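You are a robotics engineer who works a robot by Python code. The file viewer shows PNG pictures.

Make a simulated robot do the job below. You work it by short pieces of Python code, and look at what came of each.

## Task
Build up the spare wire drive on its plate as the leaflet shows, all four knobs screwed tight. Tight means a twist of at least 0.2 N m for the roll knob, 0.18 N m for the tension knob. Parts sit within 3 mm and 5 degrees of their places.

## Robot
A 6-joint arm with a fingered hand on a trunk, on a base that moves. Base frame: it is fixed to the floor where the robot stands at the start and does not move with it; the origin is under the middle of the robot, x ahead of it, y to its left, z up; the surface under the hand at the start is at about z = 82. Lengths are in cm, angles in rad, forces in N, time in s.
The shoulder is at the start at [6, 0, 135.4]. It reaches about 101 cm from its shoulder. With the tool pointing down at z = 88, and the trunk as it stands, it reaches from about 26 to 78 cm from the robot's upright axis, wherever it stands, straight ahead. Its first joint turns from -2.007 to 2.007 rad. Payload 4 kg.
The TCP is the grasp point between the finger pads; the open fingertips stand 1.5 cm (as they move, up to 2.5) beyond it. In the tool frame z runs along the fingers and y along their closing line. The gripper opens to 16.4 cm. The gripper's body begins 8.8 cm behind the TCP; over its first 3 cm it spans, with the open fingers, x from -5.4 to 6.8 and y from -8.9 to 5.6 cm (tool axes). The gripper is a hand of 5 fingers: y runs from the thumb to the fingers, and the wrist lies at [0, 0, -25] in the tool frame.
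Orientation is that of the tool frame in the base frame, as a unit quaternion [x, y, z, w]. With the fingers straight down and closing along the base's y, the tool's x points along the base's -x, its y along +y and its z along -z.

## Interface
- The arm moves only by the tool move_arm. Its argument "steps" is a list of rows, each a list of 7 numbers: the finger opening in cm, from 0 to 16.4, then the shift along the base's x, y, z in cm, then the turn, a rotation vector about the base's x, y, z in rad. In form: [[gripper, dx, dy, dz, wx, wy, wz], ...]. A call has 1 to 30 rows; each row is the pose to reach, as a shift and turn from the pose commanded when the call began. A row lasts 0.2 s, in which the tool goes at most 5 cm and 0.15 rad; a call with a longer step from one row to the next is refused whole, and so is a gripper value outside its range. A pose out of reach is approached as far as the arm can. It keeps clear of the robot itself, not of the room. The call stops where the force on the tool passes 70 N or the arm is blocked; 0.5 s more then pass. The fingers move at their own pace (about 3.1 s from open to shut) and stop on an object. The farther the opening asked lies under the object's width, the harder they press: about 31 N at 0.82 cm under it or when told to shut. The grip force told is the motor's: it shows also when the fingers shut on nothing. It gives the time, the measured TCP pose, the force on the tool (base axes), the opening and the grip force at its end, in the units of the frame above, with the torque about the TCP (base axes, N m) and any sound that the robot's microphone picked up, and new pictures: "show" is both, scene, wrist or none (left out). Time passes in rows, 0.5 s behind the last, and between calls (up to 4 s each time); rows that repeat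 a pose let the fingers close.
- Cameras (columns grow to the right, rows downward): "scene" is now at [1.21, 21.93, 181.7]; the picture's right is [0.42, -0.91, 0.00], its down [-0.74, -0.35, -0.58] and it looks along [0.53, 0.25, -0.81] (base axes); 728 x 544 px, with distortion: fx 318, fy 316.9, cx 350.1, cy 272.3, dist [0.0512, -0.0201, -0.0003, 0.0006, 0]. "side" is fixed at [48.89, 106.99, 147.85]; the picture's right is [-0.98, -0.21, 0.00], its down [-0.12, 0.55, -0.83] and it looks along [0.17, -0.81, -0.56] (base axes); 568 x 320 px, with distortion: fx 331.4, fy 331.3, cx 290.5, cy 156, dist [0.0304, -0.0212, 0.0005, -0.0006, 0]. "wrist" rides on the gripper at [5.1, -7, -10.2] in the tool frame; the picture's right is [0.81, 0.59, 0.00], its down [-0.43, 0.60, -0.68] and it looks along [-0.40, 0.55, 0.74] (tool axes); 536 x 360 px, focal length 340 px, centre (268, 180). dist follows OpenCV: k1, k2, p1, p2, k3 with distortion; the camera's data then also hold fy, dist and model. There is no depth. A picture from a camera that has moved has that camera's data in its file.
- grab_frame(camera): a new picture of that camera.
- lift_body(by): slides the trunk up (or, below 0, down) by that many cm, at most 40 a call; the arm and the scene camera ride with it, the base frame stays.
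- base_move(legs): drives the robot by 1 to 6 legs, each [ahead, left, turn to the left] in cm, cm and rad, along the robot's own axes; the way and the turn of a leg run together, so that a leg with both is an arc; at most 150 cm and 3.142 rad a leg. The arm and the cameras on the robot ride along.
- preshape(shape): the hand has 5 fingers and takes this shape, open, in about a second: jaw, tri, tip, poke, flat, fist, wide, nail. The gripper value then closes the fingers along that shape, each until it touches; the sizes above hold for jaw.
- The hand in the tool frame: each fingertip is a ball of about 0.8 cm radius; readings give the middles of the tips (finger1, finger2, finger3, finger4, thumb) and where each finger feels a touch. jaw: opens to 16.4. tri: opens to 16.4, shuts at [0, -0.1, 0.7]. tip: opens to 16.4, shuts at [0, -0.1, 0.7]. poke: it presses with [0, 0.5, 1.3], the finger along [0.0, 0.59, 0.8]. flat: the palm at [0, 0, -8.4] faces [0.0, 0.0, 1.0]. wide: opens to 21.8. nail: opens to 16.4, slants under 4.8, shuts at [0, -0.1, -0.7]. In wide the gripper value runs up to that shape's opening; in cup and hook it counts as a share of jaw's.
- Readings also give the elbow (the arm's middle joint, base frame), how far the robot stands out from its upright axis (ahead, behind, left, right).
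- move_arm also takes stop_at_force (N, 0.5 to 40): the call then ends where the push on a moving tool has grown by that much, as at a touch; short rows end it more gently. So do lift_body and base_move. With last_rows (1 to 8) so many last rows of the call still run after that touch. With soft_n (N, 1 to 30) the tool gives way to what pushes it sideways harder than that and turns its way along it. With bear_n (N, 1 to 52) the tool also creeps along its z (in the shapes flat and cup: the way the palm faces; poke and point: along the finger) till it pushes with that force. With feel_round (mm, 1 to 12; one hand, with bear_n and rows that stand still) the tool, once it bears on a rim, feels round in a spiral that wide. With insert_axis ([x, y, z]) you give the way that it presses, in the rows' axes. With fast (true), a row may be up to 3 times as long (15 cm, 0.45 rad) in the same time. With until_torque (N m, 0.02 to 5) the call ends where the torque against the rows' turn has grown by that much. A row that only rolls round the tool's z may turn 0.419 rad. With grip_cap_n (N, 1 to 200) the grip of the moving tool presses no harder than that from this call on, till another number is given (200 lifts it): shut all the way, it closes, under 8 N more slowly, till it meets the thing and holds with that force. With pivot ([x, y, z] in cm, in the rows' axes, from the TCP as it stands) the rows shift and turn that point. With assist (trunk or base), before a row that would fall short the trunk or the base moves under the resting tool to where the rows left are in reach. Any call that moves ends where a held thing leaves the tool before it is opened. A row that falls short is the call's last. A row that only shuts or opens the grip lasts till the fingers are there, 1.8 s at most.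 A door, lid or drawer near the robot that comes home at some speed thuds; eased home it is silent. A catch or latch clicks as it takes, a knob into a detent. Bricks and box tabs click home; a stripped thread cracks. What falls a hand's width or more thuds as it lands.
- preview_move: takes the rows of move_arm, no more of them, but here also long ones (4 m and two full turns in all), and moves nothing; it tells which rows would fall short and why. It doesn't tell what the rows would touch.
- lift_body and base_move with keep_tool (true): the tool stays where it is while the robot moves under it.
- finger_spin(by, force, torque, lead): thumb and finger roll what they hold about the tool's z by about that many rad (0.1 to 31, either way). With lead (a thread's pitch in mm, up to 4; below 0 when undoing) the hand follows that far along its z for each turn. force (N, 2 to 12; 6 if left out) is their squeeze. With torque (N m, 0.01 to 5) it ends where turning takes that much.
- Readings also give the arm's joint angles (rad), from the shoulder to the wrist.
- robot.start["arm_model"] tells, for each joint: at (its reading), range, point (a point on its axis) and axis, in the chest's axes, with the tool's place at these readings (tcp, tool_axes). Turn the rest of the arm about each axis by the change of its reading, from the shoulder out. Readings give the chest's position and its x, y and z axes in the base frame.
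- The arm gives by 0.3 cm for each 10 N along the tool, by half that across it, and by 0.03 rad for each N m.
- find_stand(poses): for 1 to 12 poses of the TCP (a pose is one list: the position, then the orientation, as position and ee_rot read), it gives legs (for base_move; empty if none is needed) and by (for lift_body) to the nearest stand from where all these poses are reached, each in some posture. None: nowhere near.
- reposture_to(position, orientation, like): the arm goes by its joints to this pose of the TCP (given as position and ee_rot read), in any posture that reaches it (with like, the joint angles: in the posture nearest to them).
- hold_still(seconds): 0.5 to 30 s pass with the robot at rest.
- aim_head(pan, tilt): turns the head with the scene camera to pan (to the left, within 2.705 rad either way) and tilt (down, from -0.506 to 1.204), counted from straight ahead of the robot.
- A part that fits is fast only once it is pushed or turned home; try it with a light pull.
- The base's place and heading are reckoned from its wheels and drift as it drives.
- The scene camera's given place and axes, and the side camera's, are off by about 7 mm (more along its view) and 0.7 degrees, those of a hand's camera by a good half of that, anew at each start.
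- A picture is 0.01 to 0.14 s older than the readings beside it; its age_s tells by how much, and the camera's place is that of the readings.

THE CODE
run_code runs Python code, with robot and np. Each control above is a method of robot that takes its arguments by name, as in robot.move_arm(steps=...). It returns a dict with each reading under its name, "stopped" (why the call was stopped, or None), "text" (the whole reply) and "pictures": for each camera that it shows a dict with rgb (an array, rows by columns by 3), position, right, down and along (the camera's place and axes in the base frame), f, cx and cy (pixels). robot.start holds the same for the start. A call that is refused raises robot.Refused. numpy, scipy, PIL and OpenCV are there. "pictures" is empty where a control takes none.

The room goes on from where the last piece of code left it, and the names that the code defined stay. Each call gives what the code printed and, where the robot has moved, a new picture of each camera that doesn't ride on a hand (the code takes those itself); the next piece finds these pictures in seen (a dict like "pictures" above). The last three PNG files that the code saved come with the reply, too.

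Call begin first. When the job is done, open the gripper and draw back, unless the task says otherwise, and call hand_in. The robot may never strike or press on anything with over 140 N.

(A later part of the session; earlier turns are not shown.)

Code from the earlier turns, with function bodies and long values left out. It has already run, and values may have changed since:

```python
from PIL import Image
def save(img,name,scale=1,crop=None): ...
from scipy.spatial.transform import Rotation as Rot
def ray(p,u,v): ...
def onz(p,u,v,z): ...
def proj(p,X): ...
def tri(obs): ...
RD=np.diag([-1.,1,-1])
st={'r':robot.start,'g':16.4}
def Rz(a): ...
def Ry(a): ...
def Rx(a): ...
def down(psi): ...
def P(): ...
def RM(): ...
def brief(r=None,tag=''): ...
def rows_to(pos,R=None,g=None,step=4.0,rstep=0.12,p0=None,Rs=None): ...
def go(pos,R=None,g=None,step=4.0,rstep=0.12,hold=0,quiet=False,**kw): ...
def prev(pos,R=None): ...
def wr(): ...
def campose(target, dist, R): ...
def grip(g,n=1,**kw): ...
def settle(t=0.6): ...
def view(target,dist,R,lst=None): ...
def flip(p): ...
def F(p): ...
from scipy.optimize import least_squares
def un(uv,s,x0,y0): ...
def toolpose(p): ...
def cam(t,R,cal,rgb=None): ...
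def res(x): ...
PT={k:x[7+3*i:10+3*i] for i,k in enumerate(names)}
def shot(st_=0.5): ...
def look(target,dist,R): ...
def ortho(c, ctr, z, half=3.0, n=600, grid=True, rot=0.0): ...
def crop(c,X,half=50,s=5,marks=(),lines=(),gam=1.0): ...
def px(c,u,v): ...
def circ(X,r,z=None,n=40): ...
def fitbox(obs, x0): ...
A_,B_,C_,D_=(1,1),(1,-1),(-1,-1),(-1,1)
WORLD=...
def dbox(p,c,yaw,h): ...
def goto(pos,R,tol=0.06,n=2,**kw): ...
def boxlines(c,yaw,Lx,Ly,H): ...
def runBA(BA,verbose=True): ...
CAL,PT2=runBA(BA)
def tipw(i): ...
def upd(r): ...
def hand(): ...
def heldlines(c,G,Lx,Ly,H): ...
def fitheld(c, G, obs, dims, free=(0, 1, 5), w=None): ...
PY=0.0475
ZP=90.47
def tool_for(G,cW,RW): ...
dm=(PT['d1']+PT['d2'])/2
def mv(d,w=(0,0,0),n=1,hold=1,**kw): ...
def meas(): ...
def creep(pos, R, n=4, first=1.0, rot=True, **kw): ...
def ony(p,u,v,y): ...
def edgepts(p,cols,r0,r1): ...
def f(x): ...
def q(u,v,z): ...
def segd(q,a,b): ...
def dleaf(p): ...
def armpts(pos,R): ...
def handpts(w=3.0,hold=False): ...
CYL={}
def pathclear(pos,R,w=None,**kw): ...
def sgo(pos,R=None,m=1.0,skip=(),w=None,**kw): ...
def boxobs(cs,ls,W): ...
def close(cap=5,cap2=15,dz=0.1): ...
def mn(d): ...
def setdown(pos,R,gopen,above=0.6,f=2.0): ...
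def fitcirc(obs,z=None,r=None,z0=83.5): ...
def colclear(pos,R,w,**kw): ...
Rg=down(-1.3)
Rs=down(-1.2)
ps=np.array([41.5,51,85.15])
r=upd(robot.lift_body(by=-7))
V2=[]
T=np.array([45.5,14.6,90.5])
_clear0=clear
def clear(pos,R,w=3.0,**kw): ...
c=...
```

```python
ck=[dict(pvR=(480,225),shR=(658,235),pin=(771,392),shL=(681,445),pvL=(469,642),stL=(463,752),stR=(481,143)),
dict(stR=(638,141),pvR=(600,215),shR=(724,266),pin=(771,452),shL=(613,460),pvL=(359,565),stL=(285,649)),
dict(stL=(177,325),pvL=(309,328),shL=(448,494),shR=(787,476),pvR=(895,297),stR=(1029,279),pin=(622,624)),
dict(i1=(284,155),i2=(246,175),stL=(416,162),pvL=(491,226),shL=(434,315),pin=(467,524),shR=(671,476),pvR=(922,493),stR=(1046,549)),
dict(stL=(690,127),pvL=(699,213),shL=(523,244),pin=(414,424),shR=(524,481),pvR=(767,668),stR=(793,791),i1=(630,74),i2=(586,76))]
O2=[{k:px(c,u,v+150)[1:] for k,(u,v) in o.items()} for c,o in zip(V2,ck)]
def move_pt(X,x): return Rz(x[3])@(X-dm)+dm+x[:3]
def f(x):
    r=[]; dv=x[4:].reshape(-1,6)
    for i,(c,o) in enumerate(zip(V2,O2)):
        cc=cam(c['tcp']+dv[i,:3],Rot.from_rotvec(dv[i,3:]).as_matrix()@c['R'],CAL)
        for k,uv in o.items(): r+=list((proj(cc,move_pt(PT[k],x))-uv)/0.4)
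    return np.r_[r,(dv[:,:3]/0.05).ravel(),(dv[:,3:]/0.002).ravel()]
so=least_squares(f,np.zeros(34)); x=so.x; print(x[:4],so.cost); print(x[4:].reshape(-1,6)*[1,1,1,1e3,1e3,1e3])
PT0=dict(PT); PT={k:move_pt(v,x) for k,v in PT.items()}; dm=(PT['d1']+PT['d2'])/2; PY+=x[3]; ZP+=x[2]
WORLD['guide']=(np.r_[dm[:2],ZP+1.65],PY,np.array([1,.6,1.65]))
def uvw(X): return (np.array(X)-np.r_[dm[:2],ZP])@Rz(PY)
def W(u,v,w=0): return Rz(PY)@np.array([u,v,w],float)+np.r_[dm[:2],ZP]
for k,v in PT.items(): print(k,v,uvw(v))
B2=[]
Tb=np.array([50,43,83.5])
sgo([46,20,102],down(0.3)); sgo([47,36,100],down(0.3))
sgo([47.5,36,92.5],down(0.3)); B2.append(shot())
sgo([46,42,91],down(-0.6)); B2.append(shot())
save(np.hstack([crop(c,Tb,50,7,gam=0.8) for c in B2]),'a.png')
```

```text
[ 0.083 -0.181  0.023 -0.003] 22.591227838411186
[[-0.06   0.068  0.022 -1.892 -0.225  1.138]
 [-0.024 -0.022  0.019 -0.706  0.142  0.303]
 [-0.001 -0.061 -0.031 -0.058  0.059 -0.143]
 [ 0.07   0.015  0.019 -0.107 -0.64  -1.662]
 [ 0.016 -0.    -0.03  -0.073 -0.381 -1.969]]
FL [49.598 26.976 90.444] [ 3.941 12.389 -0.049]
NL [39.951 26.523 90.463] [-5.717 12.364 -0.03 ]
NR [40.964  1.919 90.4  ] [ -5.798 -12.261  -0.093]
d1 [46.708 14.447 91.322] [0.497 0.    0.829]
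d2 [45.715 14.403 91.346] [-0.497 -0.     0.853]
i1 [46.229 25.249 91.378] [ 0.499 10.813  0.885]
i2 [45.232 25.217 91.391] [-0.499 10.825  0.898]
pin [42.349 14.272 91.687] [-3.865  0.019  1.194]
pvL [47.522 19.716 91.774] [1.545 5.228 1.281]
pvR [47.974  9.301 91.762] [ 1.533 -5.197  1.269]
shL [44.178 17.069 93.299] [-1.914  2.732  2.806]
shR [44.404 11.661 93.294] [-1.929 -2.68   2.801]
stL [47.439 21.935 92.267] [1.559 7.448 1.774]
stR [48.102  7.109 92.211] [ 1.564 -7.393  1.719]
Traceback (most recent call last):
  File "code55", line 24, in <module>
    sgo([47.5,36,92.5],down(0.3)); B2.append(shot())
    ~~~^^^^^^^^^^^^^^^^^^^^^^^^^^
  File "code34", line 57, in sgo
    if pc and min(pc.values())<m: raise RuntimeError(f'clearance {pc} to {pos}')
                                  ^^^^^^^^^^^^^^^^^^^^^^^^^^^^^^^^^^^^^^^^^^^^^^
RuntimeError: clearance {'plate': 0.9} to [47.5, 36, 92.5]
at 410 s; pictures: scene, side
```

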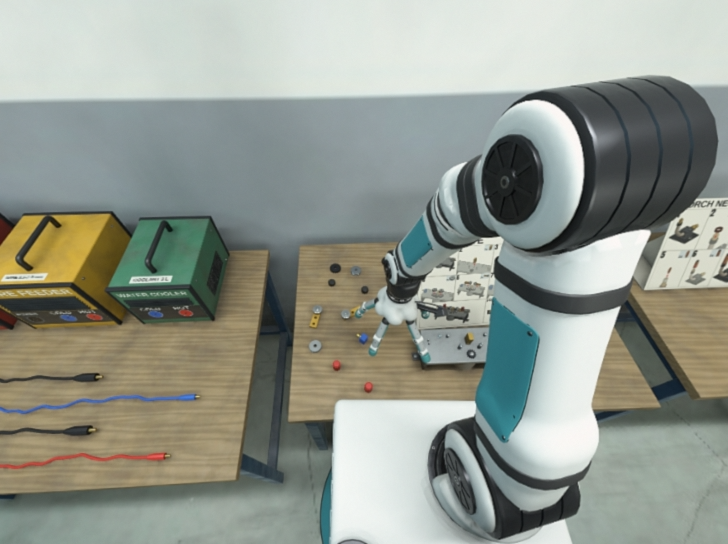

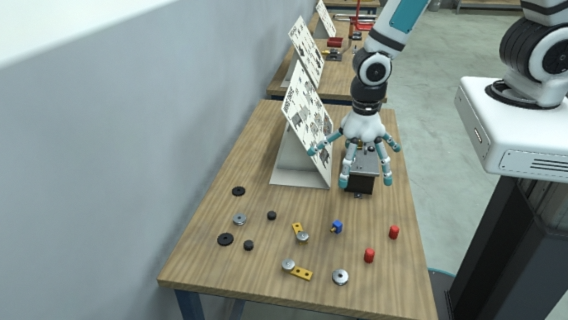

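```python
sgo([49,39,92.5],down(0.3)); B2.append(shot())
sgo([46.5,43,91],down(-0.9)); B2.append(shot())
save(np.hstack([crop(c,Tb,50,7,gam=0.8) for c in B2]),'a.png')
```

```text
at 415 s; pictures: scene, side, a.png
```

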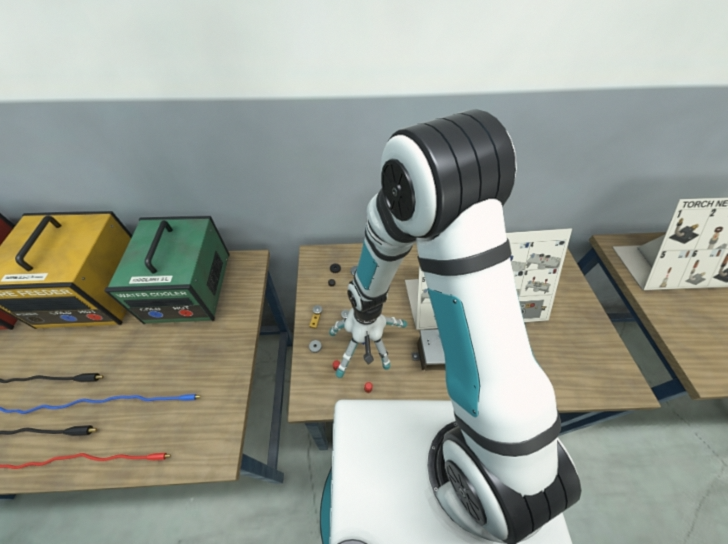

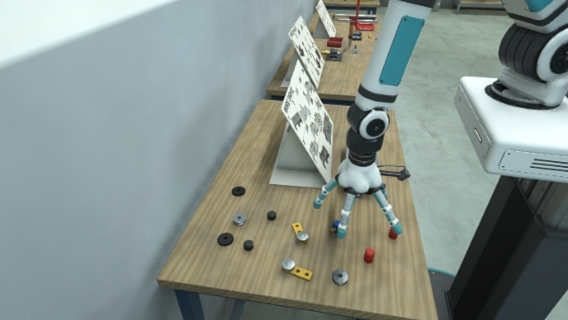

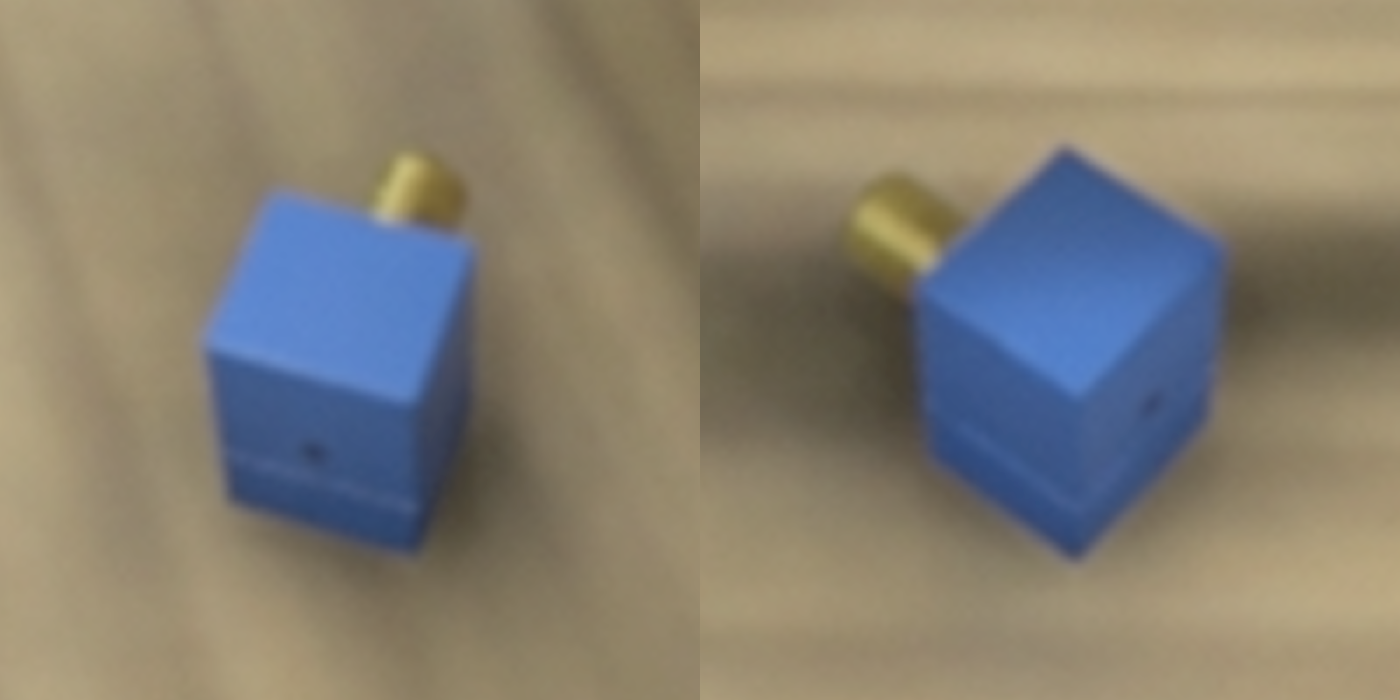

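```python
bl=fitbox(boxobs(B2,[[(272,186,D_,1),(476,242,A_,1),(414,405,B_,1),(203,341,C_,1),(229,501,C_,0),(417,555,B_,0)],[(1066,143,A_,1),(1227,248,B_,1),(1080,398,C_,1),(915,286,D_,1),(931,457,D_,0),(1076,563,C_,0),(1209,421,B_,0)]],700),[50,43,82,-0.6,2,1.8,2.6]); print(bl)
Rg=down(bl[3]); pg=np.r_[bl[:2],bl[2]+bl[6]-0.42+0.62]-Rg@np.array([0,-0.16,0])
print(pg,colclear(pg,Rg,3.4,skip=('blue',),lim=6))
grip(3.4,2)
sgo(pg+[0,0,3.3],Rg,step=1,skip=('blue',))
creep(pg,Rg,n=4,stop_at_force=3); hand(); cs=[shot()]
close(); cs.append(shot())
mv((0,0,1.5),n=5,hold=1); hand(); cs.append(shot())
Gb=dict(c=cs[1]['R'].T@(bl[:3]-cs[1]['tcp']),R=cs[1]['R'].T@Rz(bl[3]))
save(np.hstack([crop(c,c['tcp']-[0,0,1],60,4.4,gam=0.8,lines=boxlines(bl[:3],*bl[3:]) if i<2 else []) for i,c in enumerate(cs)]),'a.png')
c=cs[2]; save(crop(c,c['tcp']-[0,0,1],55,8,gam=0.7),'b.png')
```

```text
rms px 0.5828361739971726
[49.905 42.824 82.194 -0.659  1.963  1.783  2.695]
[50.004 42.95  85.089] {'red1': 2.9, 'red2': 4.1, 'arm1b': 4.3, 'arm1': 4.4, 'leaf': 4.9, 'arm1c': 5.2}
creep end err [-0.002  0.004  0.081] rot mrad [-0.043  1.054 -0.036] F [-0.1, 0.4, 0.1]
   tips [[11.3, -3.77, -1.1], [1.51, 2.04, 0.52], [-1.38, 1.93, 0.76], [-11.16, -3.57, -0.87], [0.08, -2.56, 0.66]] touch None w 3.31 gf 0.1 meanF None
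 t 425.7 pos [49.97, 43.05, 85.13] ypr [-0.66   0.002 -0.001] F [0.3, 0.3, 0.9] T [-0.02, 0.03, -0.02] w 1.46 gf 4.9 stop None
   tips [[9.71, -3.17, 0.06], [0.89, 1.36, 0.68], [-1.01, 1.22, 0.73], [-9.34, -3.01, 0.23], [-0.03, -1.62, 0.68]] touch [None, [0.98, 0.8, 0.75], [-0.99, 0.67, 0.72], None, [0.01, -1.06, 0.69]] w 1.46 gf 4.9 meanF [0.03, 0.0, 0.17]
 t 426.8 pos [49.87, 42.99, 85.3] ypr [-0.66   0.002 -0.001] F [-0.7, 0.4, -0.2] T [0.0, -0.01, 0.0] w 1.47 gf 15.3 stop None
   tips [[9.01, -2.88, 0.53], [0.93, 1.35, 0.68], [-1.01, 1.22, 0.73], [-8.99, -2.92, 0.5], [0.0, -1.51, 0.72]] touch [None, [0.89, 1.0, 0.79], [-0.92, 0.93, 0.9], None, [0.06, -1.0, 0.66]] w 1.47 gf 15.3 meanF [-0.04, 0.04, -0.25]
   tips [[8.87, -2.91, 0.48], [0.93, 1.35, 0.68], [-1.01, 1.22, 0.73], [-8.98, -2.89, 0.53], [0.0, -1.51, 0.72]] touch [None, [0.98, 0.9, 0.81], [-0.86, 0.91, 0.83], None, [0.03, -1.01, 0.68]] w 1.45 gf 14.9 meanF None
at 429 s; pictures: scene, side, a.png, b.png
```

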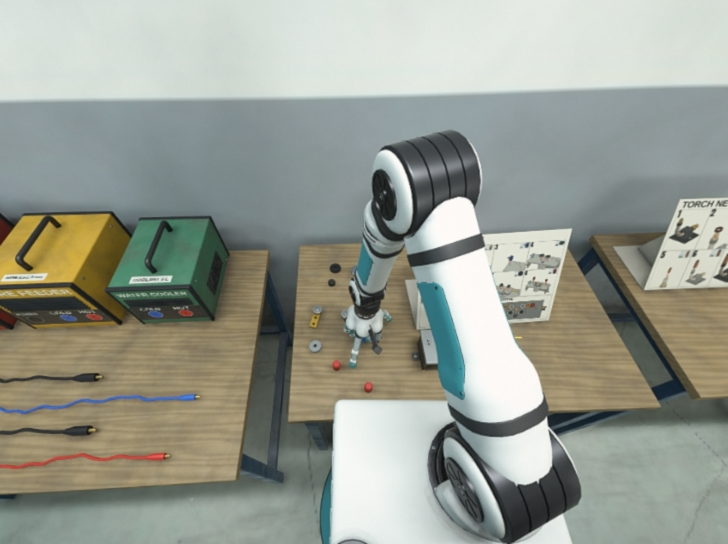

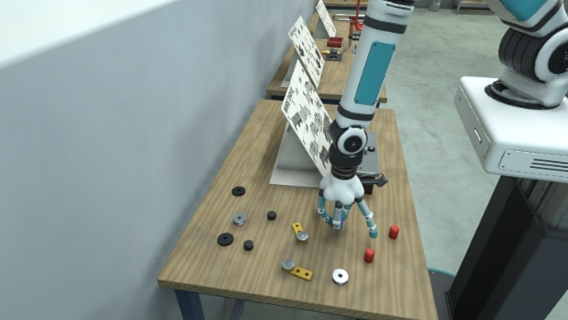

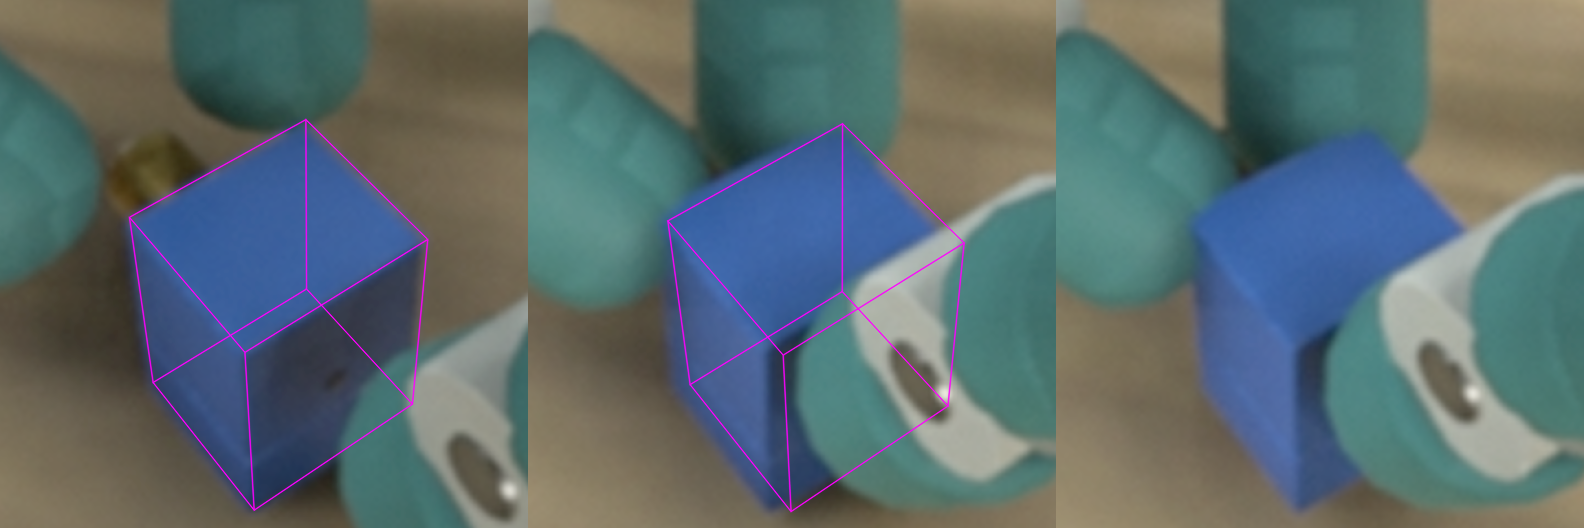

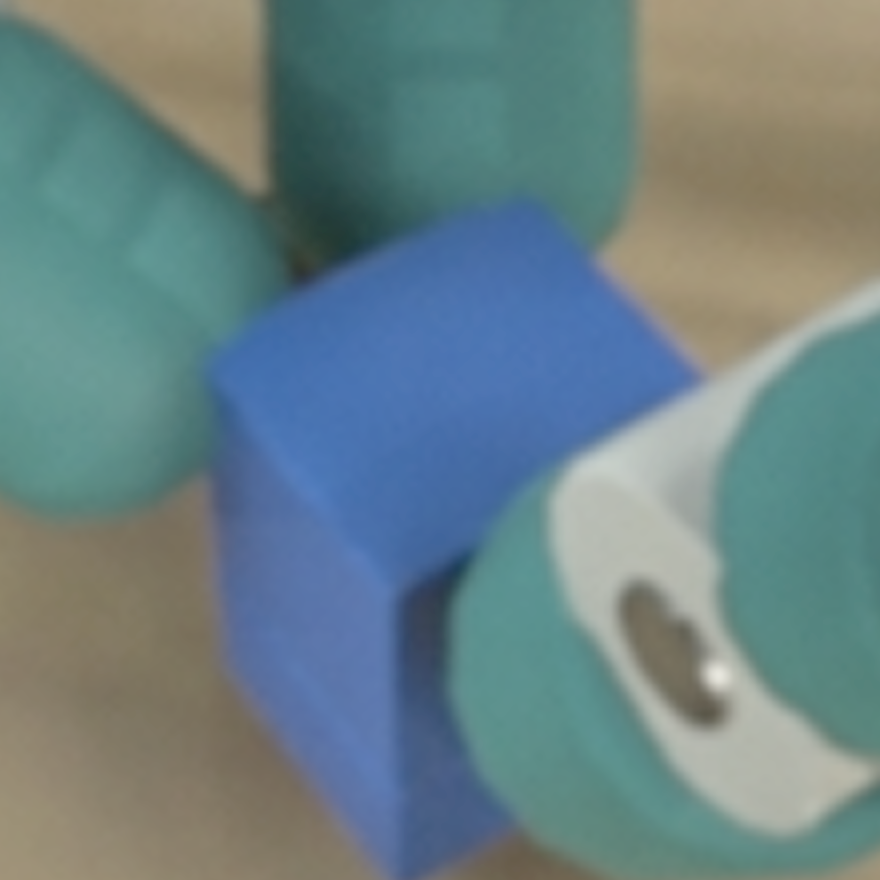

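```python
Gb['c'][2]=3.04
hx,hy,H=0.99,0.9,2.68
cv=lambda u,v,cr: (lambda p:((p[0]-c['crop'][1]+.5)*c['crop'][0]-.5,(p[1]-c['crop'][2]+.5)*c['crop'][0]-.5))(un((u,v),*cr))
u0,v0=proj(c,c['tcp']-[0,0,1]); cra=(4.4,int(round(u0-60)),int(round(v0-60)))
obs=[(203,370,(-hx,hy,H)),(398,597,(-hx,-hy,H)),(225,665,(-hx,hy,0)),(524,192,(hx,hy,H)),cv(1299-1056,514,cra)+((-hx,-hy,0),)]
G5=fitheld(c,Gb,obs,None,free=(0,1,3,4,5)); G3=fitheld(c,Gb,obs,None); print(G5,G3)
save(np.hstack([crop(c,c['tcp']-[0,0,1.3],55,7,gam=0.7,lines=heldlines(c,g,2*hx,2*hy,H)) for g in (G3,G5)]),'a.png')
```

```text
held fit [0.06  0.021 0.007 0.037 0.019] rms 0.7667659142488821
held fit [0.103 0.018 0.027] rms 1.0952834740229502
{'c': array([ 0.083, -0.182,  3.04 ]), 'R': array([[-0.999, -0.019, -0.036],
       [-0.019,  1.   ,  0.006],
       [ 0.036,  0.007, -0.999]])} {'c': array([ 0.016, -0.166,  3.04 ]), 'R': array([[-1.   , -0.027,  0.001],
       [-0.027,  1.   , -0.   ],
       [-0.001, -0.   , -1.   ]])}
at 429 s; pictures: a.png
```

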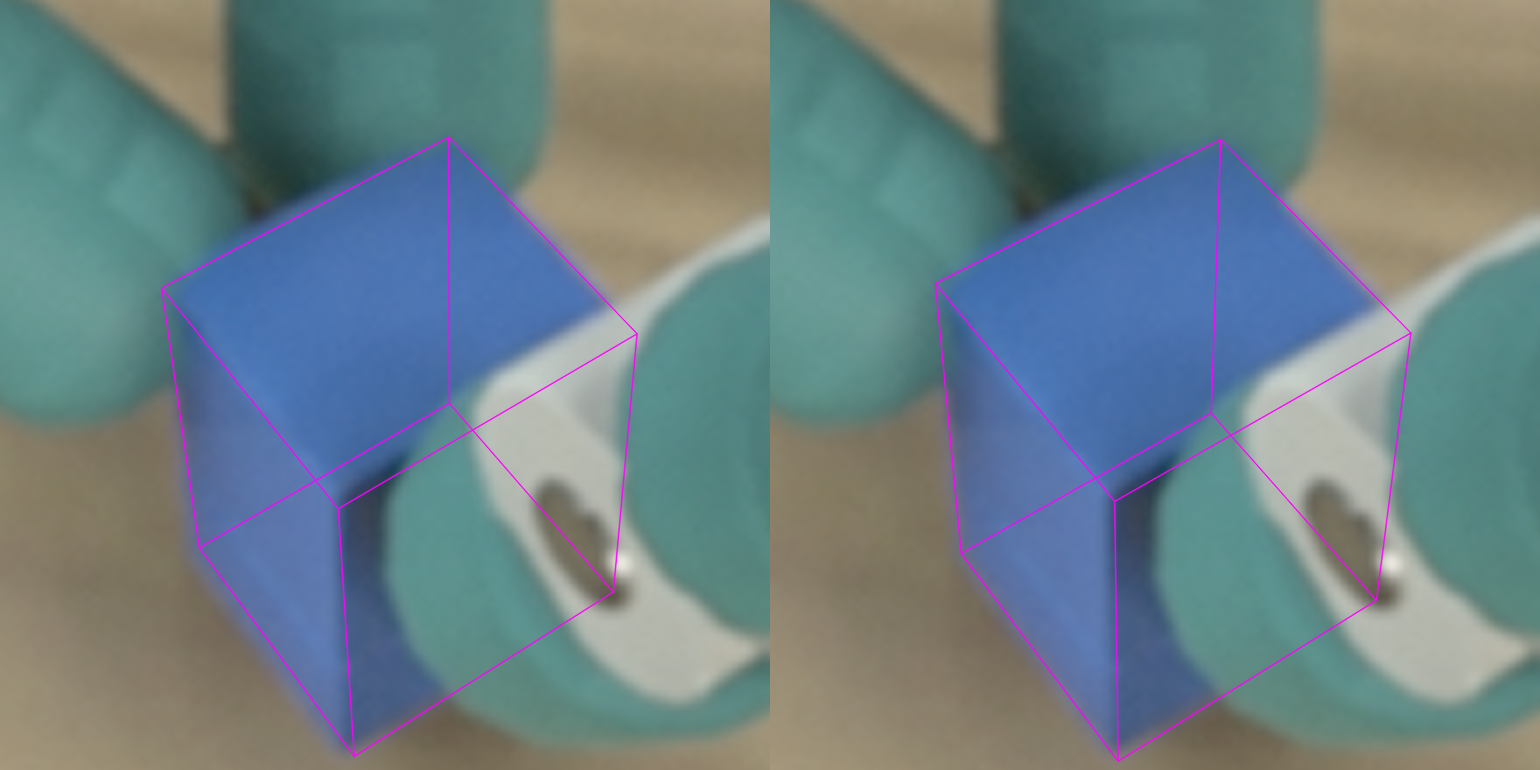

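```python
del CYL['blue']
Gb=dict(c=(G3['c']+G5['c'])/2,R=Rot.from_matrix([G3['R'],G5['R']]).mean().as_matrix())
im_=np.r_[(PT['i1'][:2]+PT['i2'][:2])/2,ZP]
pt_,Rt=tool_for(Gb,im_,Rz(PY)); print(pt_,Rot.from_matrix(Rt@RD.T).as_euler('ZYX'),clear(pt_,Rt,2.6,hold=True))
sgo([49,41,98.5],None,w=1.6,step=1.5); sgo(pt_+[0,0,5],Rt,w=1.6,step=2); hand()
cs=[shot()]
creep(pt_+[0,0,1.7],Rt,n=5); cs.append(shot())
save(np.hstack([crop(c,im_+[0,0,1.6],65,6,gam=0.7,lines=heldlines(c,Gb,2*hx,2*hy,H),marks=list(PT.values())) for c in cs]),'a.png')
```

```text
[45.716 25.398 93.534] [ 0.068 -0.017  0.003] {'stL': 1.0, 'plate': 1.8, 'leaf': 2.2, 'pvL': 2.8, 'shL': 3.9}
   tips [[8.87, -2.91, 0.48], [0.82, 1.32, 0.71], [-1.07, 1.23, 0.79], [-8.98, -2.89, 0.53], [0.0, -1.51, 0.72]] touch [None, [1.08, 0.8, 0.75], [-0.82, 0.77, 0.66], None, [0.01, -1.08, 0.73]] w 1.45 gf 15.0 meanF None
creep end err [-0.046  0.007 -0.075] rot mrad [ 1.795 -0.8    2.301] F [0.4, -0.8, 0.0]
at 438 s; pictures: scene, side, a.png
```

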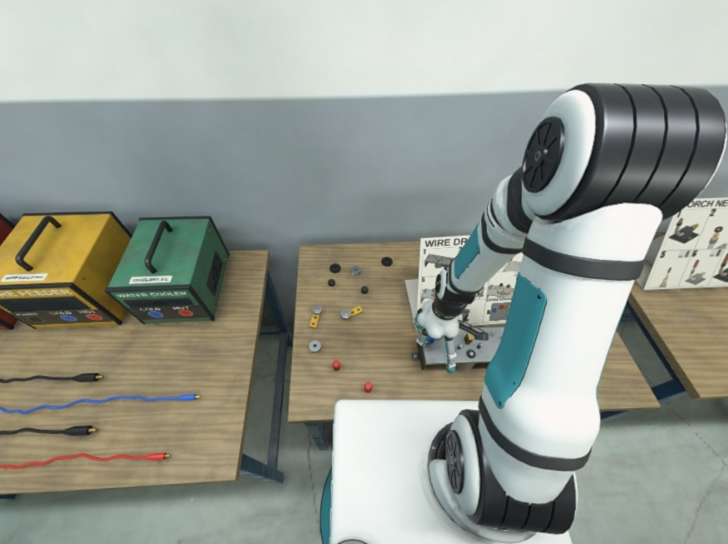

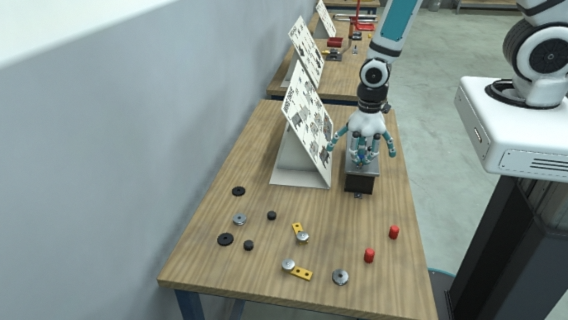

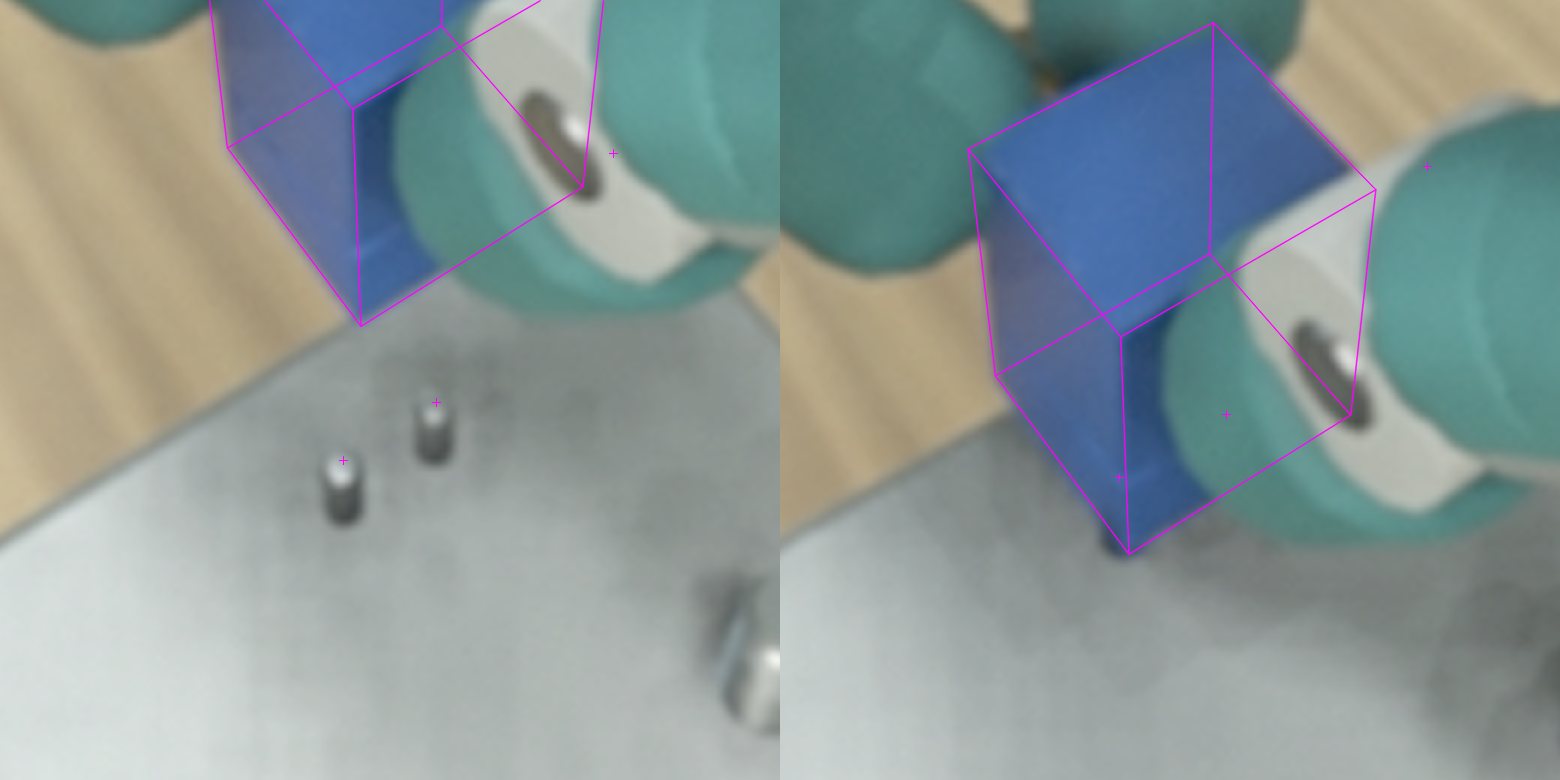

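```python
creep(pt_+[0,-0.02,1.05],Rt,n=2,first=0.25)
r=mv((0,0,-1.3),n=13,hold=0,stop_at_force=3); brief(); print(P()-pt_); hand()
c=shot()
save(crop(c,im_+[0,0,1.3],60,6,gam=0.7,lines=boxlines(im_,PY,2*hx,2*hy,H)[:2]),'a.png')
```

```text
creep end err [ 0.013  0.021 -0.033] rot mrad [1.656 0.416 2.3  ] F [-0.8, -0.1, -0.4]
   >> heard: snap | stopped in row 13: the force on the tool changed by as much as was asked; the commanded pose now lies on the row's line, as far along as the tool got
 t 442.6 pos [45.73, 25.32, 93.62] ypr [ 0.072 -0.018  0.003] F [0.7, -0.1, 0.4] T [-0.01, -0.01, 0.03] w 1.55 gf 14.9 stop stopped in row 13: the force on the tool changed by as much as was asked; the commanded pose now lies on the row's line, as far along as the tool got
[ 0.014 -0.078  0.086]
   tips [[8.87, -2.91, 0.48], [0.97, 1.33, 0.56], [-1.07, 1.23, 0.79], [-8.98, -2.89, 0.53], [0.05, -1.58, 0.69]] touch [None, [1.01, 0.8, 0.52], [-0.92, 0.73, 0.69], None, [-0.04, -1.15, 0.72]] w 1.55 gf 14.9 meanF None
at 443 s; pictures: scene, side, a.png
```

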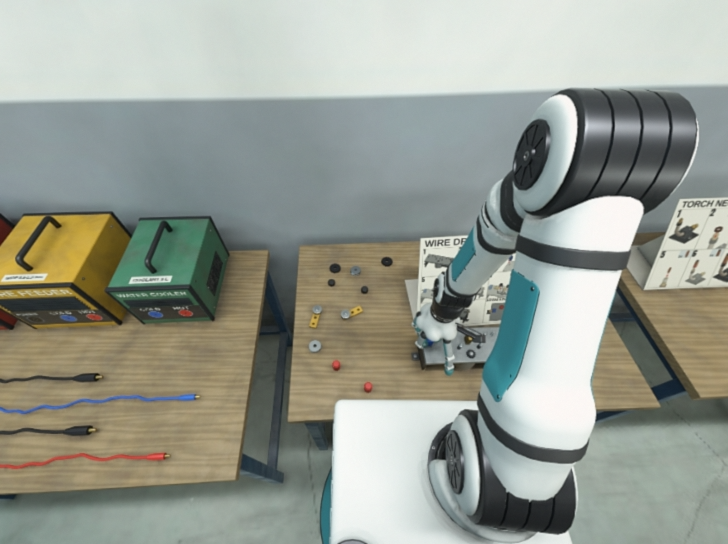

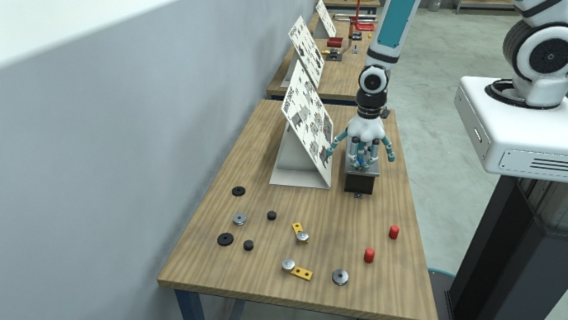

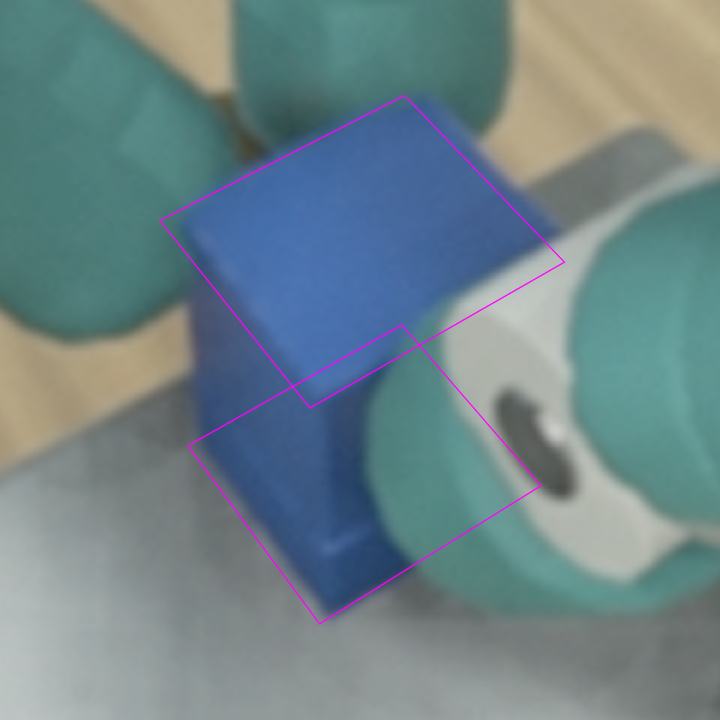

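```python
def presspull(f=8,pull=0.2):
    r=mv((0,0,0),n=1,hold=7,bear_n=f); brief(); hand()
    fz=r['force'][2]; r=mv((0,0,fz*0.03+pull),n=4,hold=4); brief(); hand()
    mv((0,0,-pull),n=2,hold=1); brief()
presspull()
r=grip(2.6,2); brief(); hand()
mv((0,0,2.5),n=6,hold=0,stop_at_force=5); brief()
WORLD['blue']=(im_+[0,0,1.35],PY,np.array([1,.9,1.35]))
sgo(P()+[1,0,4],None,m=0.5); grip(16.4,2)
sgo([46,31,99],down(-1.2),m=1); c=shot()
save(crop(c,im_+[0,0,1.3],60,6,gam=0.7,lines=boxlines(im_,PY,2*hx,2*hy,H)[:2]),'a.png')
sgo([60,46,99],down(-1.2)); 
B2=[]
sgo([72,52,91],down(-0.94)); B2.append(shot())
sgo([76,57,91],down(-2.2)); B2.append(shot())
save(np.hstack([c['rgb'] for c in B2]),'b.png',1.5)
save(np.hstack([ortho(c,(77.8,52.3),82.8,3,700,grid=False) for c in B2]),'c.png')
```

```text
t 445.2 pos [45.57, 25.4, 93.55] ypr [ 0.072 -0.018  0.003] F [0.1, -2.3, 7.9] T [-0.02, -0.02, -0.03] w 1.63 gf 14.8 stop None
   tips [[8.87, -2.91, 0.48], [0.97, 1.33, 0.56], [-0.97, 1.3, 0.5], [-8.98, -2.89, 0.53], [0.03, -1.58, 0.55]] touch [None, [0.95, 0.72, 0.55], [-0.9, 0.72, 0.74], None, [-0.01, -1.09, 0.64]] w 1.63 gf 14.8 meanF [-0.28, -2.39, 6.63]
 t 447.3 pos [45.75, 25.35, 93.56] ypr [ 0.072 -0.016  0.003] F [-0.3, -2.9, -3.1] T [-0.03, -0.02, 0.01] w 1.58 gf 14.8 stop None
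   tips [[8.87, -2.91, 0.48], [1.01, 1.31, 0.73], [-0.99, 1.29, 0.72], [-8.98, -2.89, 0.53], [-0.01, -1.61, 0.71]] touch [None, [1.04, 0.61, 0.71], [-0.98, 0.61, 0.67], None, [0.1, -1.06, 0.67]] w 1.58 gf 14.8 meanF [0.49, -2.73, -3.61]
 t 448.4 pos [45.75, 25.35, 93.54] ypr [ 0.072 -0.018  0.003] F [0.5, -2.4, -0.8] T [-0.03, -0.02, 0.02] w 1.58 gf 15.1 stop None
 t 450.1 pos [45.75, 25.37, 93.51] ypr [ 0.072 -0.018  0.005] F [0.2, 0.0, -1.1] T [-0.02, -0.02, 0.03] w 2.5 gf 0.0 stop None
   tips [[11.14, -3.61, -1.05], [1.28, 1.72, 0.71], [-1.31, 1.72, 0.65], [-11.0, -3.56, -0.92], [-0.02, -2.11, 0.69]] touch None w 2.5 gf 0.0 meanF [0.07, -0.62, -0.01]
 t 451.7 pos [45.65, 25.5, 95.98] ypr [ 0.072 -0.018  0.005] F [0.1, 0.3, -0.4] T [0.01, 0.02, 0.0] w 2.43 gf 0.1 stop None
at 467 s; pictures: scene, side, a.png, b.png, c.png
```

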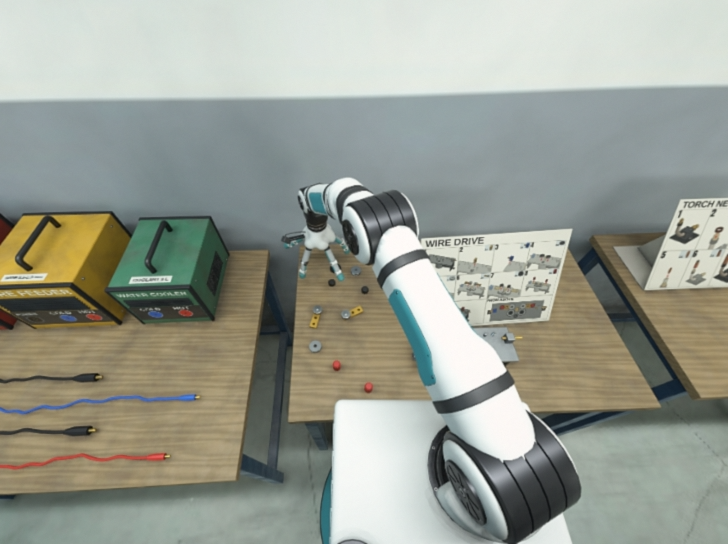

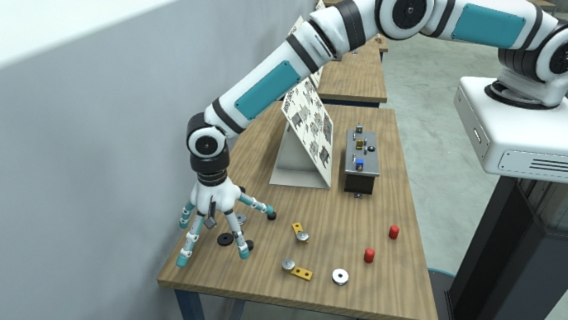

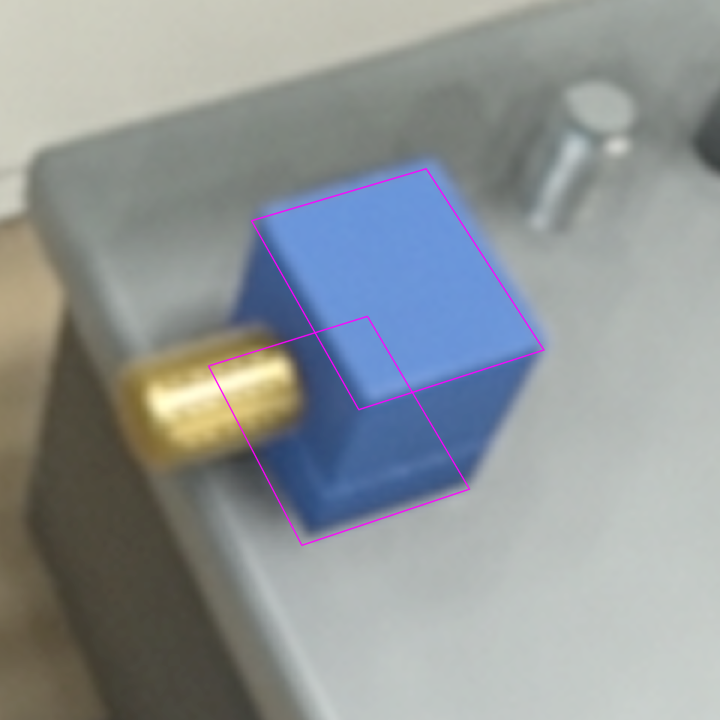

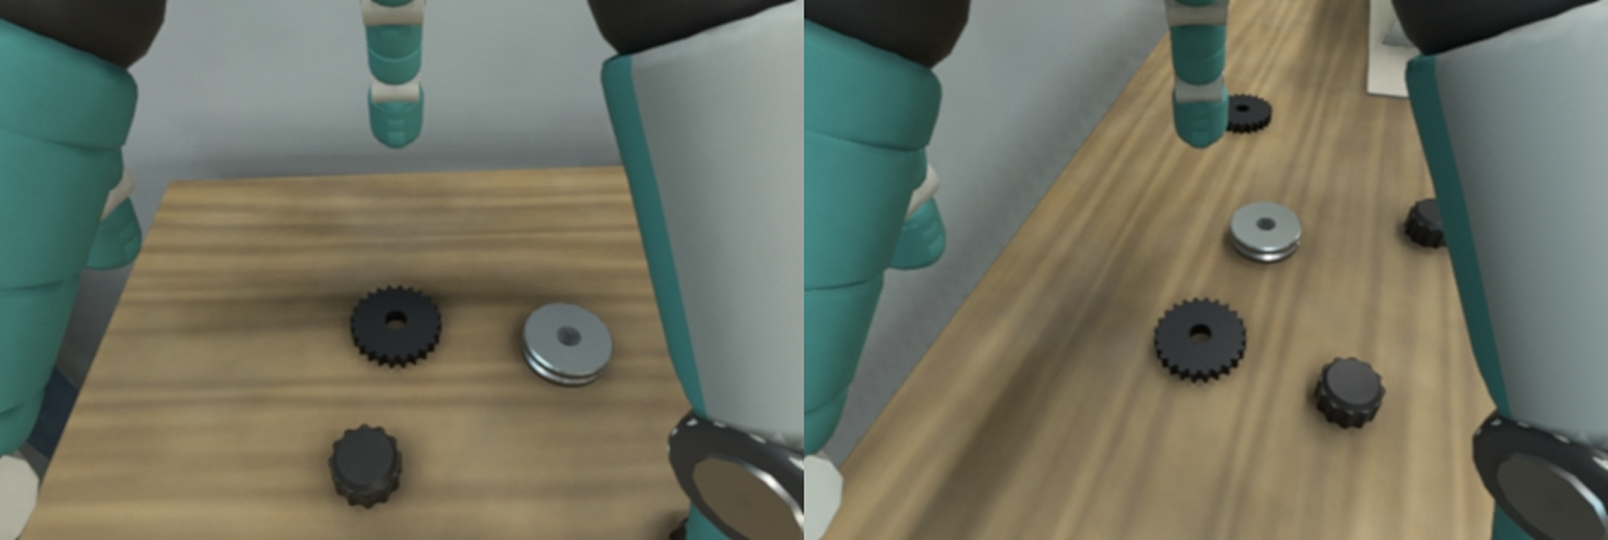

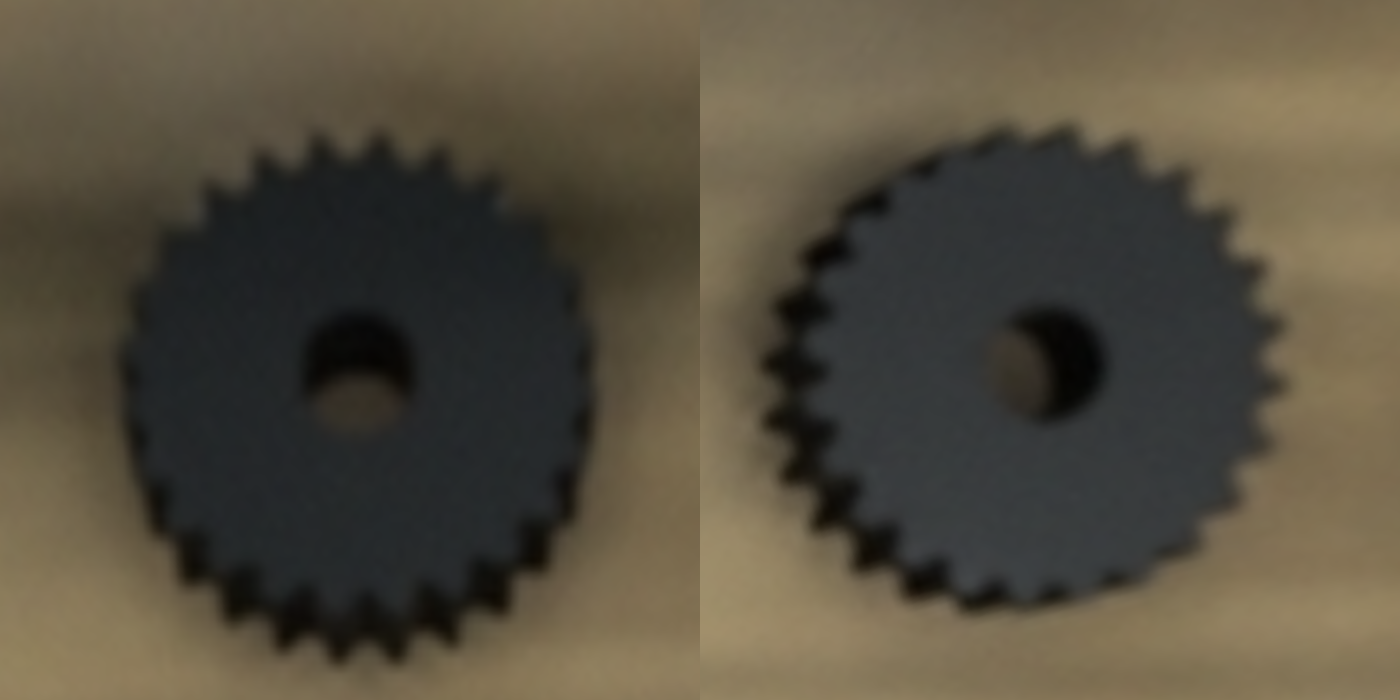

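```python
def opx(ctr,z,half,n,u,v): return np.array([ctr[0]-(v+.5-n/2)*2*half/n, ctr[1]-(u+.5-n/2)*2*half/n, z])
def oobs(c,ctr,z,half,n,u,v): return (c,*proj(c,opx(ctr,z,half,n,u,v)))
g1,e=tri([oobs(B2[0],(77.8,52.3),82.8,3,700,359,371),oobs(B2[1],(77.8,52.3),82.8,3,700,1046-700,365)]); print(g1,e)
print('roll1',tri([(B2[0],569/1.5,336/1.5),(B2[1],(1266-804)/1.5,224/1.5)]),'bk1',tri([(B2[0],365/1.5,456/1.5),(B2[1],(1351-804)/1.5,384/1.5)]))
print('roll r',np.linalg.norm(onz(B2[1],(1230-804)/1.5,227/1.5,83.4)-onz(B2[1],(1302-804)/1.5,227/1.5,83.4))/2)
def psirange(pos):
    S=np.array(st['r']['chest position'])+[5.85,0,0]; az=np.arctan2(pos[1]-S[1],pos[0]-S[0]); return (-1.571+az-2.95,-1.571+az+2.95)
for sh in ('shL','shR'):
    pos=np.r_[PT[sh][:2],ZP+1.45]; lo,hi=psirange(pos); print(sh,lo,hi)
    for psi in np.arange(lo,hi,0.12):
        a=clear(pos,down(psi),4.5,hold=True,skip=('plate',sh),lim=1.5); b=clear(pos,down(psi),3.8,hold=True,skip=('plate',sh),lim=1.5)
        if min(mn(a),mn(b))>-0.1: print('  ',round(psi,2),a,b)
```

```text
[77.71  52.227 82.66 ] [0.011, 0.011]
roll1 (array([76.44 , 44.765, 83.021]), [0.02, 0.02]) bk1 (array([71.092, 53.281, 83.388]), [0.044, 0.044])
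roll r 1.8510949164709525
shL -4.868103035804841 1.0318969641951588
   -1.27 {'guide': 0.1, 'pinion': 0.1, 'pvL': 0.1, 'outlet': 0.7, 'stL': 0.8, 'pin': 0.9} {'pinion': 0.0, 'guide': 0.0, 'pvL': 0.3, 'outlet': 0.7, 'pin': 0.8, 'stL': 1.0}
shR -5.010554182015381 0.8894458179846194
   -4.29 {'guide': -0.0, 'pinion': 0.1, 'pin': 0.9, 'blue': 1.0} {'guide': -0.0, 'pinion': 0.0, 'pin': 0.8, 'blue': 1.0}
at 467 s; pictures: none, as the robot has not moved
```

```python
for sh in ('shL','shR'):
  for dz in (0,0.4,0.9):
    pos=np.r_[PT[sh][:2],ZP+1.45+dz]; lo,hi=psirange(pos)
    o=[(round(psi,2),mn(clear(pos,down(psi),4.3,hold=True,skip=('plate',sh),lim=1.5,arm=False))) for psi in np.arange(lo,hi,0.06)]
    print(sh,dz,[(float(a),b) for a,b in o if b>=0.0])
CYL['gear1']=(g1,2.05)
pg=np.r_[g1[:2],83.6]
print([(round(psi,1),mn(colclear(pg,down(psi),5.2,skip=('gear1',)))) for psi in np.arange(-3.4,0.5,0.2)])
```

```text
shL 0 [(-1.27, 0.1)]
shL 0.4 [(-3.73, 0.0), (-2.47, 0.0), (-1.27, 0.1), (-1.21, 0.0), (0.05, 0.0)]
shL 0.9 [(-4.87, 0.3), (-4.81, 0.2), (-4.03, 0.0), (-3.97, 0.2), (-3.91, 0.2), (-3.85, 0.3), (-3.79, 0.3), (-3.73, 0.1), (-2.53, 0.1), (-2.47, 0.1), (-1.27, 0.1), (-1.21, 0.3), (-1.15, 0.3), (-1.09, 0.3), (-1.03, 0.2), (-0.97, 0.2), (-0.91, 0.1), (-0.25, 0.1), (-0.19, 0.2), (-0.13, 0.2), (-0.07, 0.3), (-0.01, 0.2), (0.05, 0.0)]
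shR 0 [(-4.29, -0.0), (-1.77, -0.0)]
shR 0.4 [(-4.35, 0.1), (-4.29, -0.0), (-3.09, 0.0), (-1.83, 0.1), (-1.77, -0.0), (-0.57, -0.0), (0.69, -0.0)]
shR 0.9 [(-4.53, -0.0), (-4.47, 0.3), (-4.41, 0.3), (-4.35, 0.2), (-4.29, -0.0), (-3.09, 0.1), (-3.03, 0.3), (-2.97, 0.2), (-2.91, 0.2), (-2.85, 0.1), (-2.79, 0.0), (-2.13, 0.1), (-2.07, 0.2), (-2.01, 0.2), (-1.95, 0.3), (-1.89, 0.3), (-1.83, 0.2), (-1.77, -0.0), (-0.57, 0.1), (-0.51, -0.0), (0.69, 0.1), (0.75, 0.3), (0.81, 0.2), (0.87, 0.2)]
[(np.float64(-3.4), -0.3), (np.float64(-3.2), -0.0), (np.float64(-3.0), 0.3), (np.float64(-2.8), 0.8), (np.float64(-2.6), 0.9), (np.float64(-2.4), 1.2), (np.float64(-2.2), 1.4), (np.float64(-2.0), 0.5), (np.float64(-1.8), 0.6), (np.float64(-1.6), -0.5), (np.float64(-1.4), -0.8), (np.float64(-1.2), -0.0), (np.float64(-1.0), 1.3), (np.float64(-0.8), 1.2), (np.float64(-0.6), 0.4), (np.float64(-0.4), 0.4), (np.float64(-0.2), 0.9), (np.float64(0.0), 0.5), (np.float64(0.2), -0.1), (np.float64(0.4), -0.3)]
at 467 s; pictures: none, as the robot has not moved
```

```python
CYL['roll1']=((76.3,44.8,83.4),1.85); CYL['bk1']=((70.9,53.3,83.8),1.2)
Rg=down(-0.92); print(colclear(pg,Rg,5.2,skip=('gear1',)))
sgo([76,53,91],Rg); grip(5.2,2)
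sgo(pg+[0,0,3.0],Rg,step=1.2)
creep(pg+[0,0,0.4],Rg,n=4,stop_at_force=3)
r=mv((0,0,-0.9),n=11,hold=0,stop_at_force=2); brief(); hand(); cs=[shot()]
save(crop(cs[0],g1,90,4,gam=0.7,lines=[circ(g1,0.52),circ(g1,2.05)],marks=[np.r_[cs[0]['tcp'][:2],g1[2]]]),'a.png')
```

```text
{'roll1': 1.9, 'bk1': 2.0}
creep end err [ 0.031  0.06  -0.018] rot mrad [-0.881  2.942  5.963] F [-0.4, 1.0, 0.3]
   >> stopped in row 9: the force on the tool changed by as much as was asked; the commanded pose now lies on the row's line, as far along as the tool got
 t 479.1 pos [77.72, 52.2, 83.47] ypr [-0.913  0.002 -0.001] F [0.7, 0.3, 1.0] T [0.01, -0.02, 0.0] w 5.35 gf 0.1 stop stopped in row 9: the force on the tool changed by as much as was asked; the commanded pose now lies on the row's line, as far along as the tool got
   tips [[11.26, -3.66, -1.15], [2.0, 2.66, 0.54], [-1.92, 2.74, 0.63], [-11.23, -3.67, -1.03], [-0.03, -3.41, 0.59]] touch [None, [1.72, 2.79, 1.58], [-1.84, 2.62, 1.51], None, None] w 5.35 gf 0.1 meanF None
at 480 s; pictures: scene, side, a.png
```

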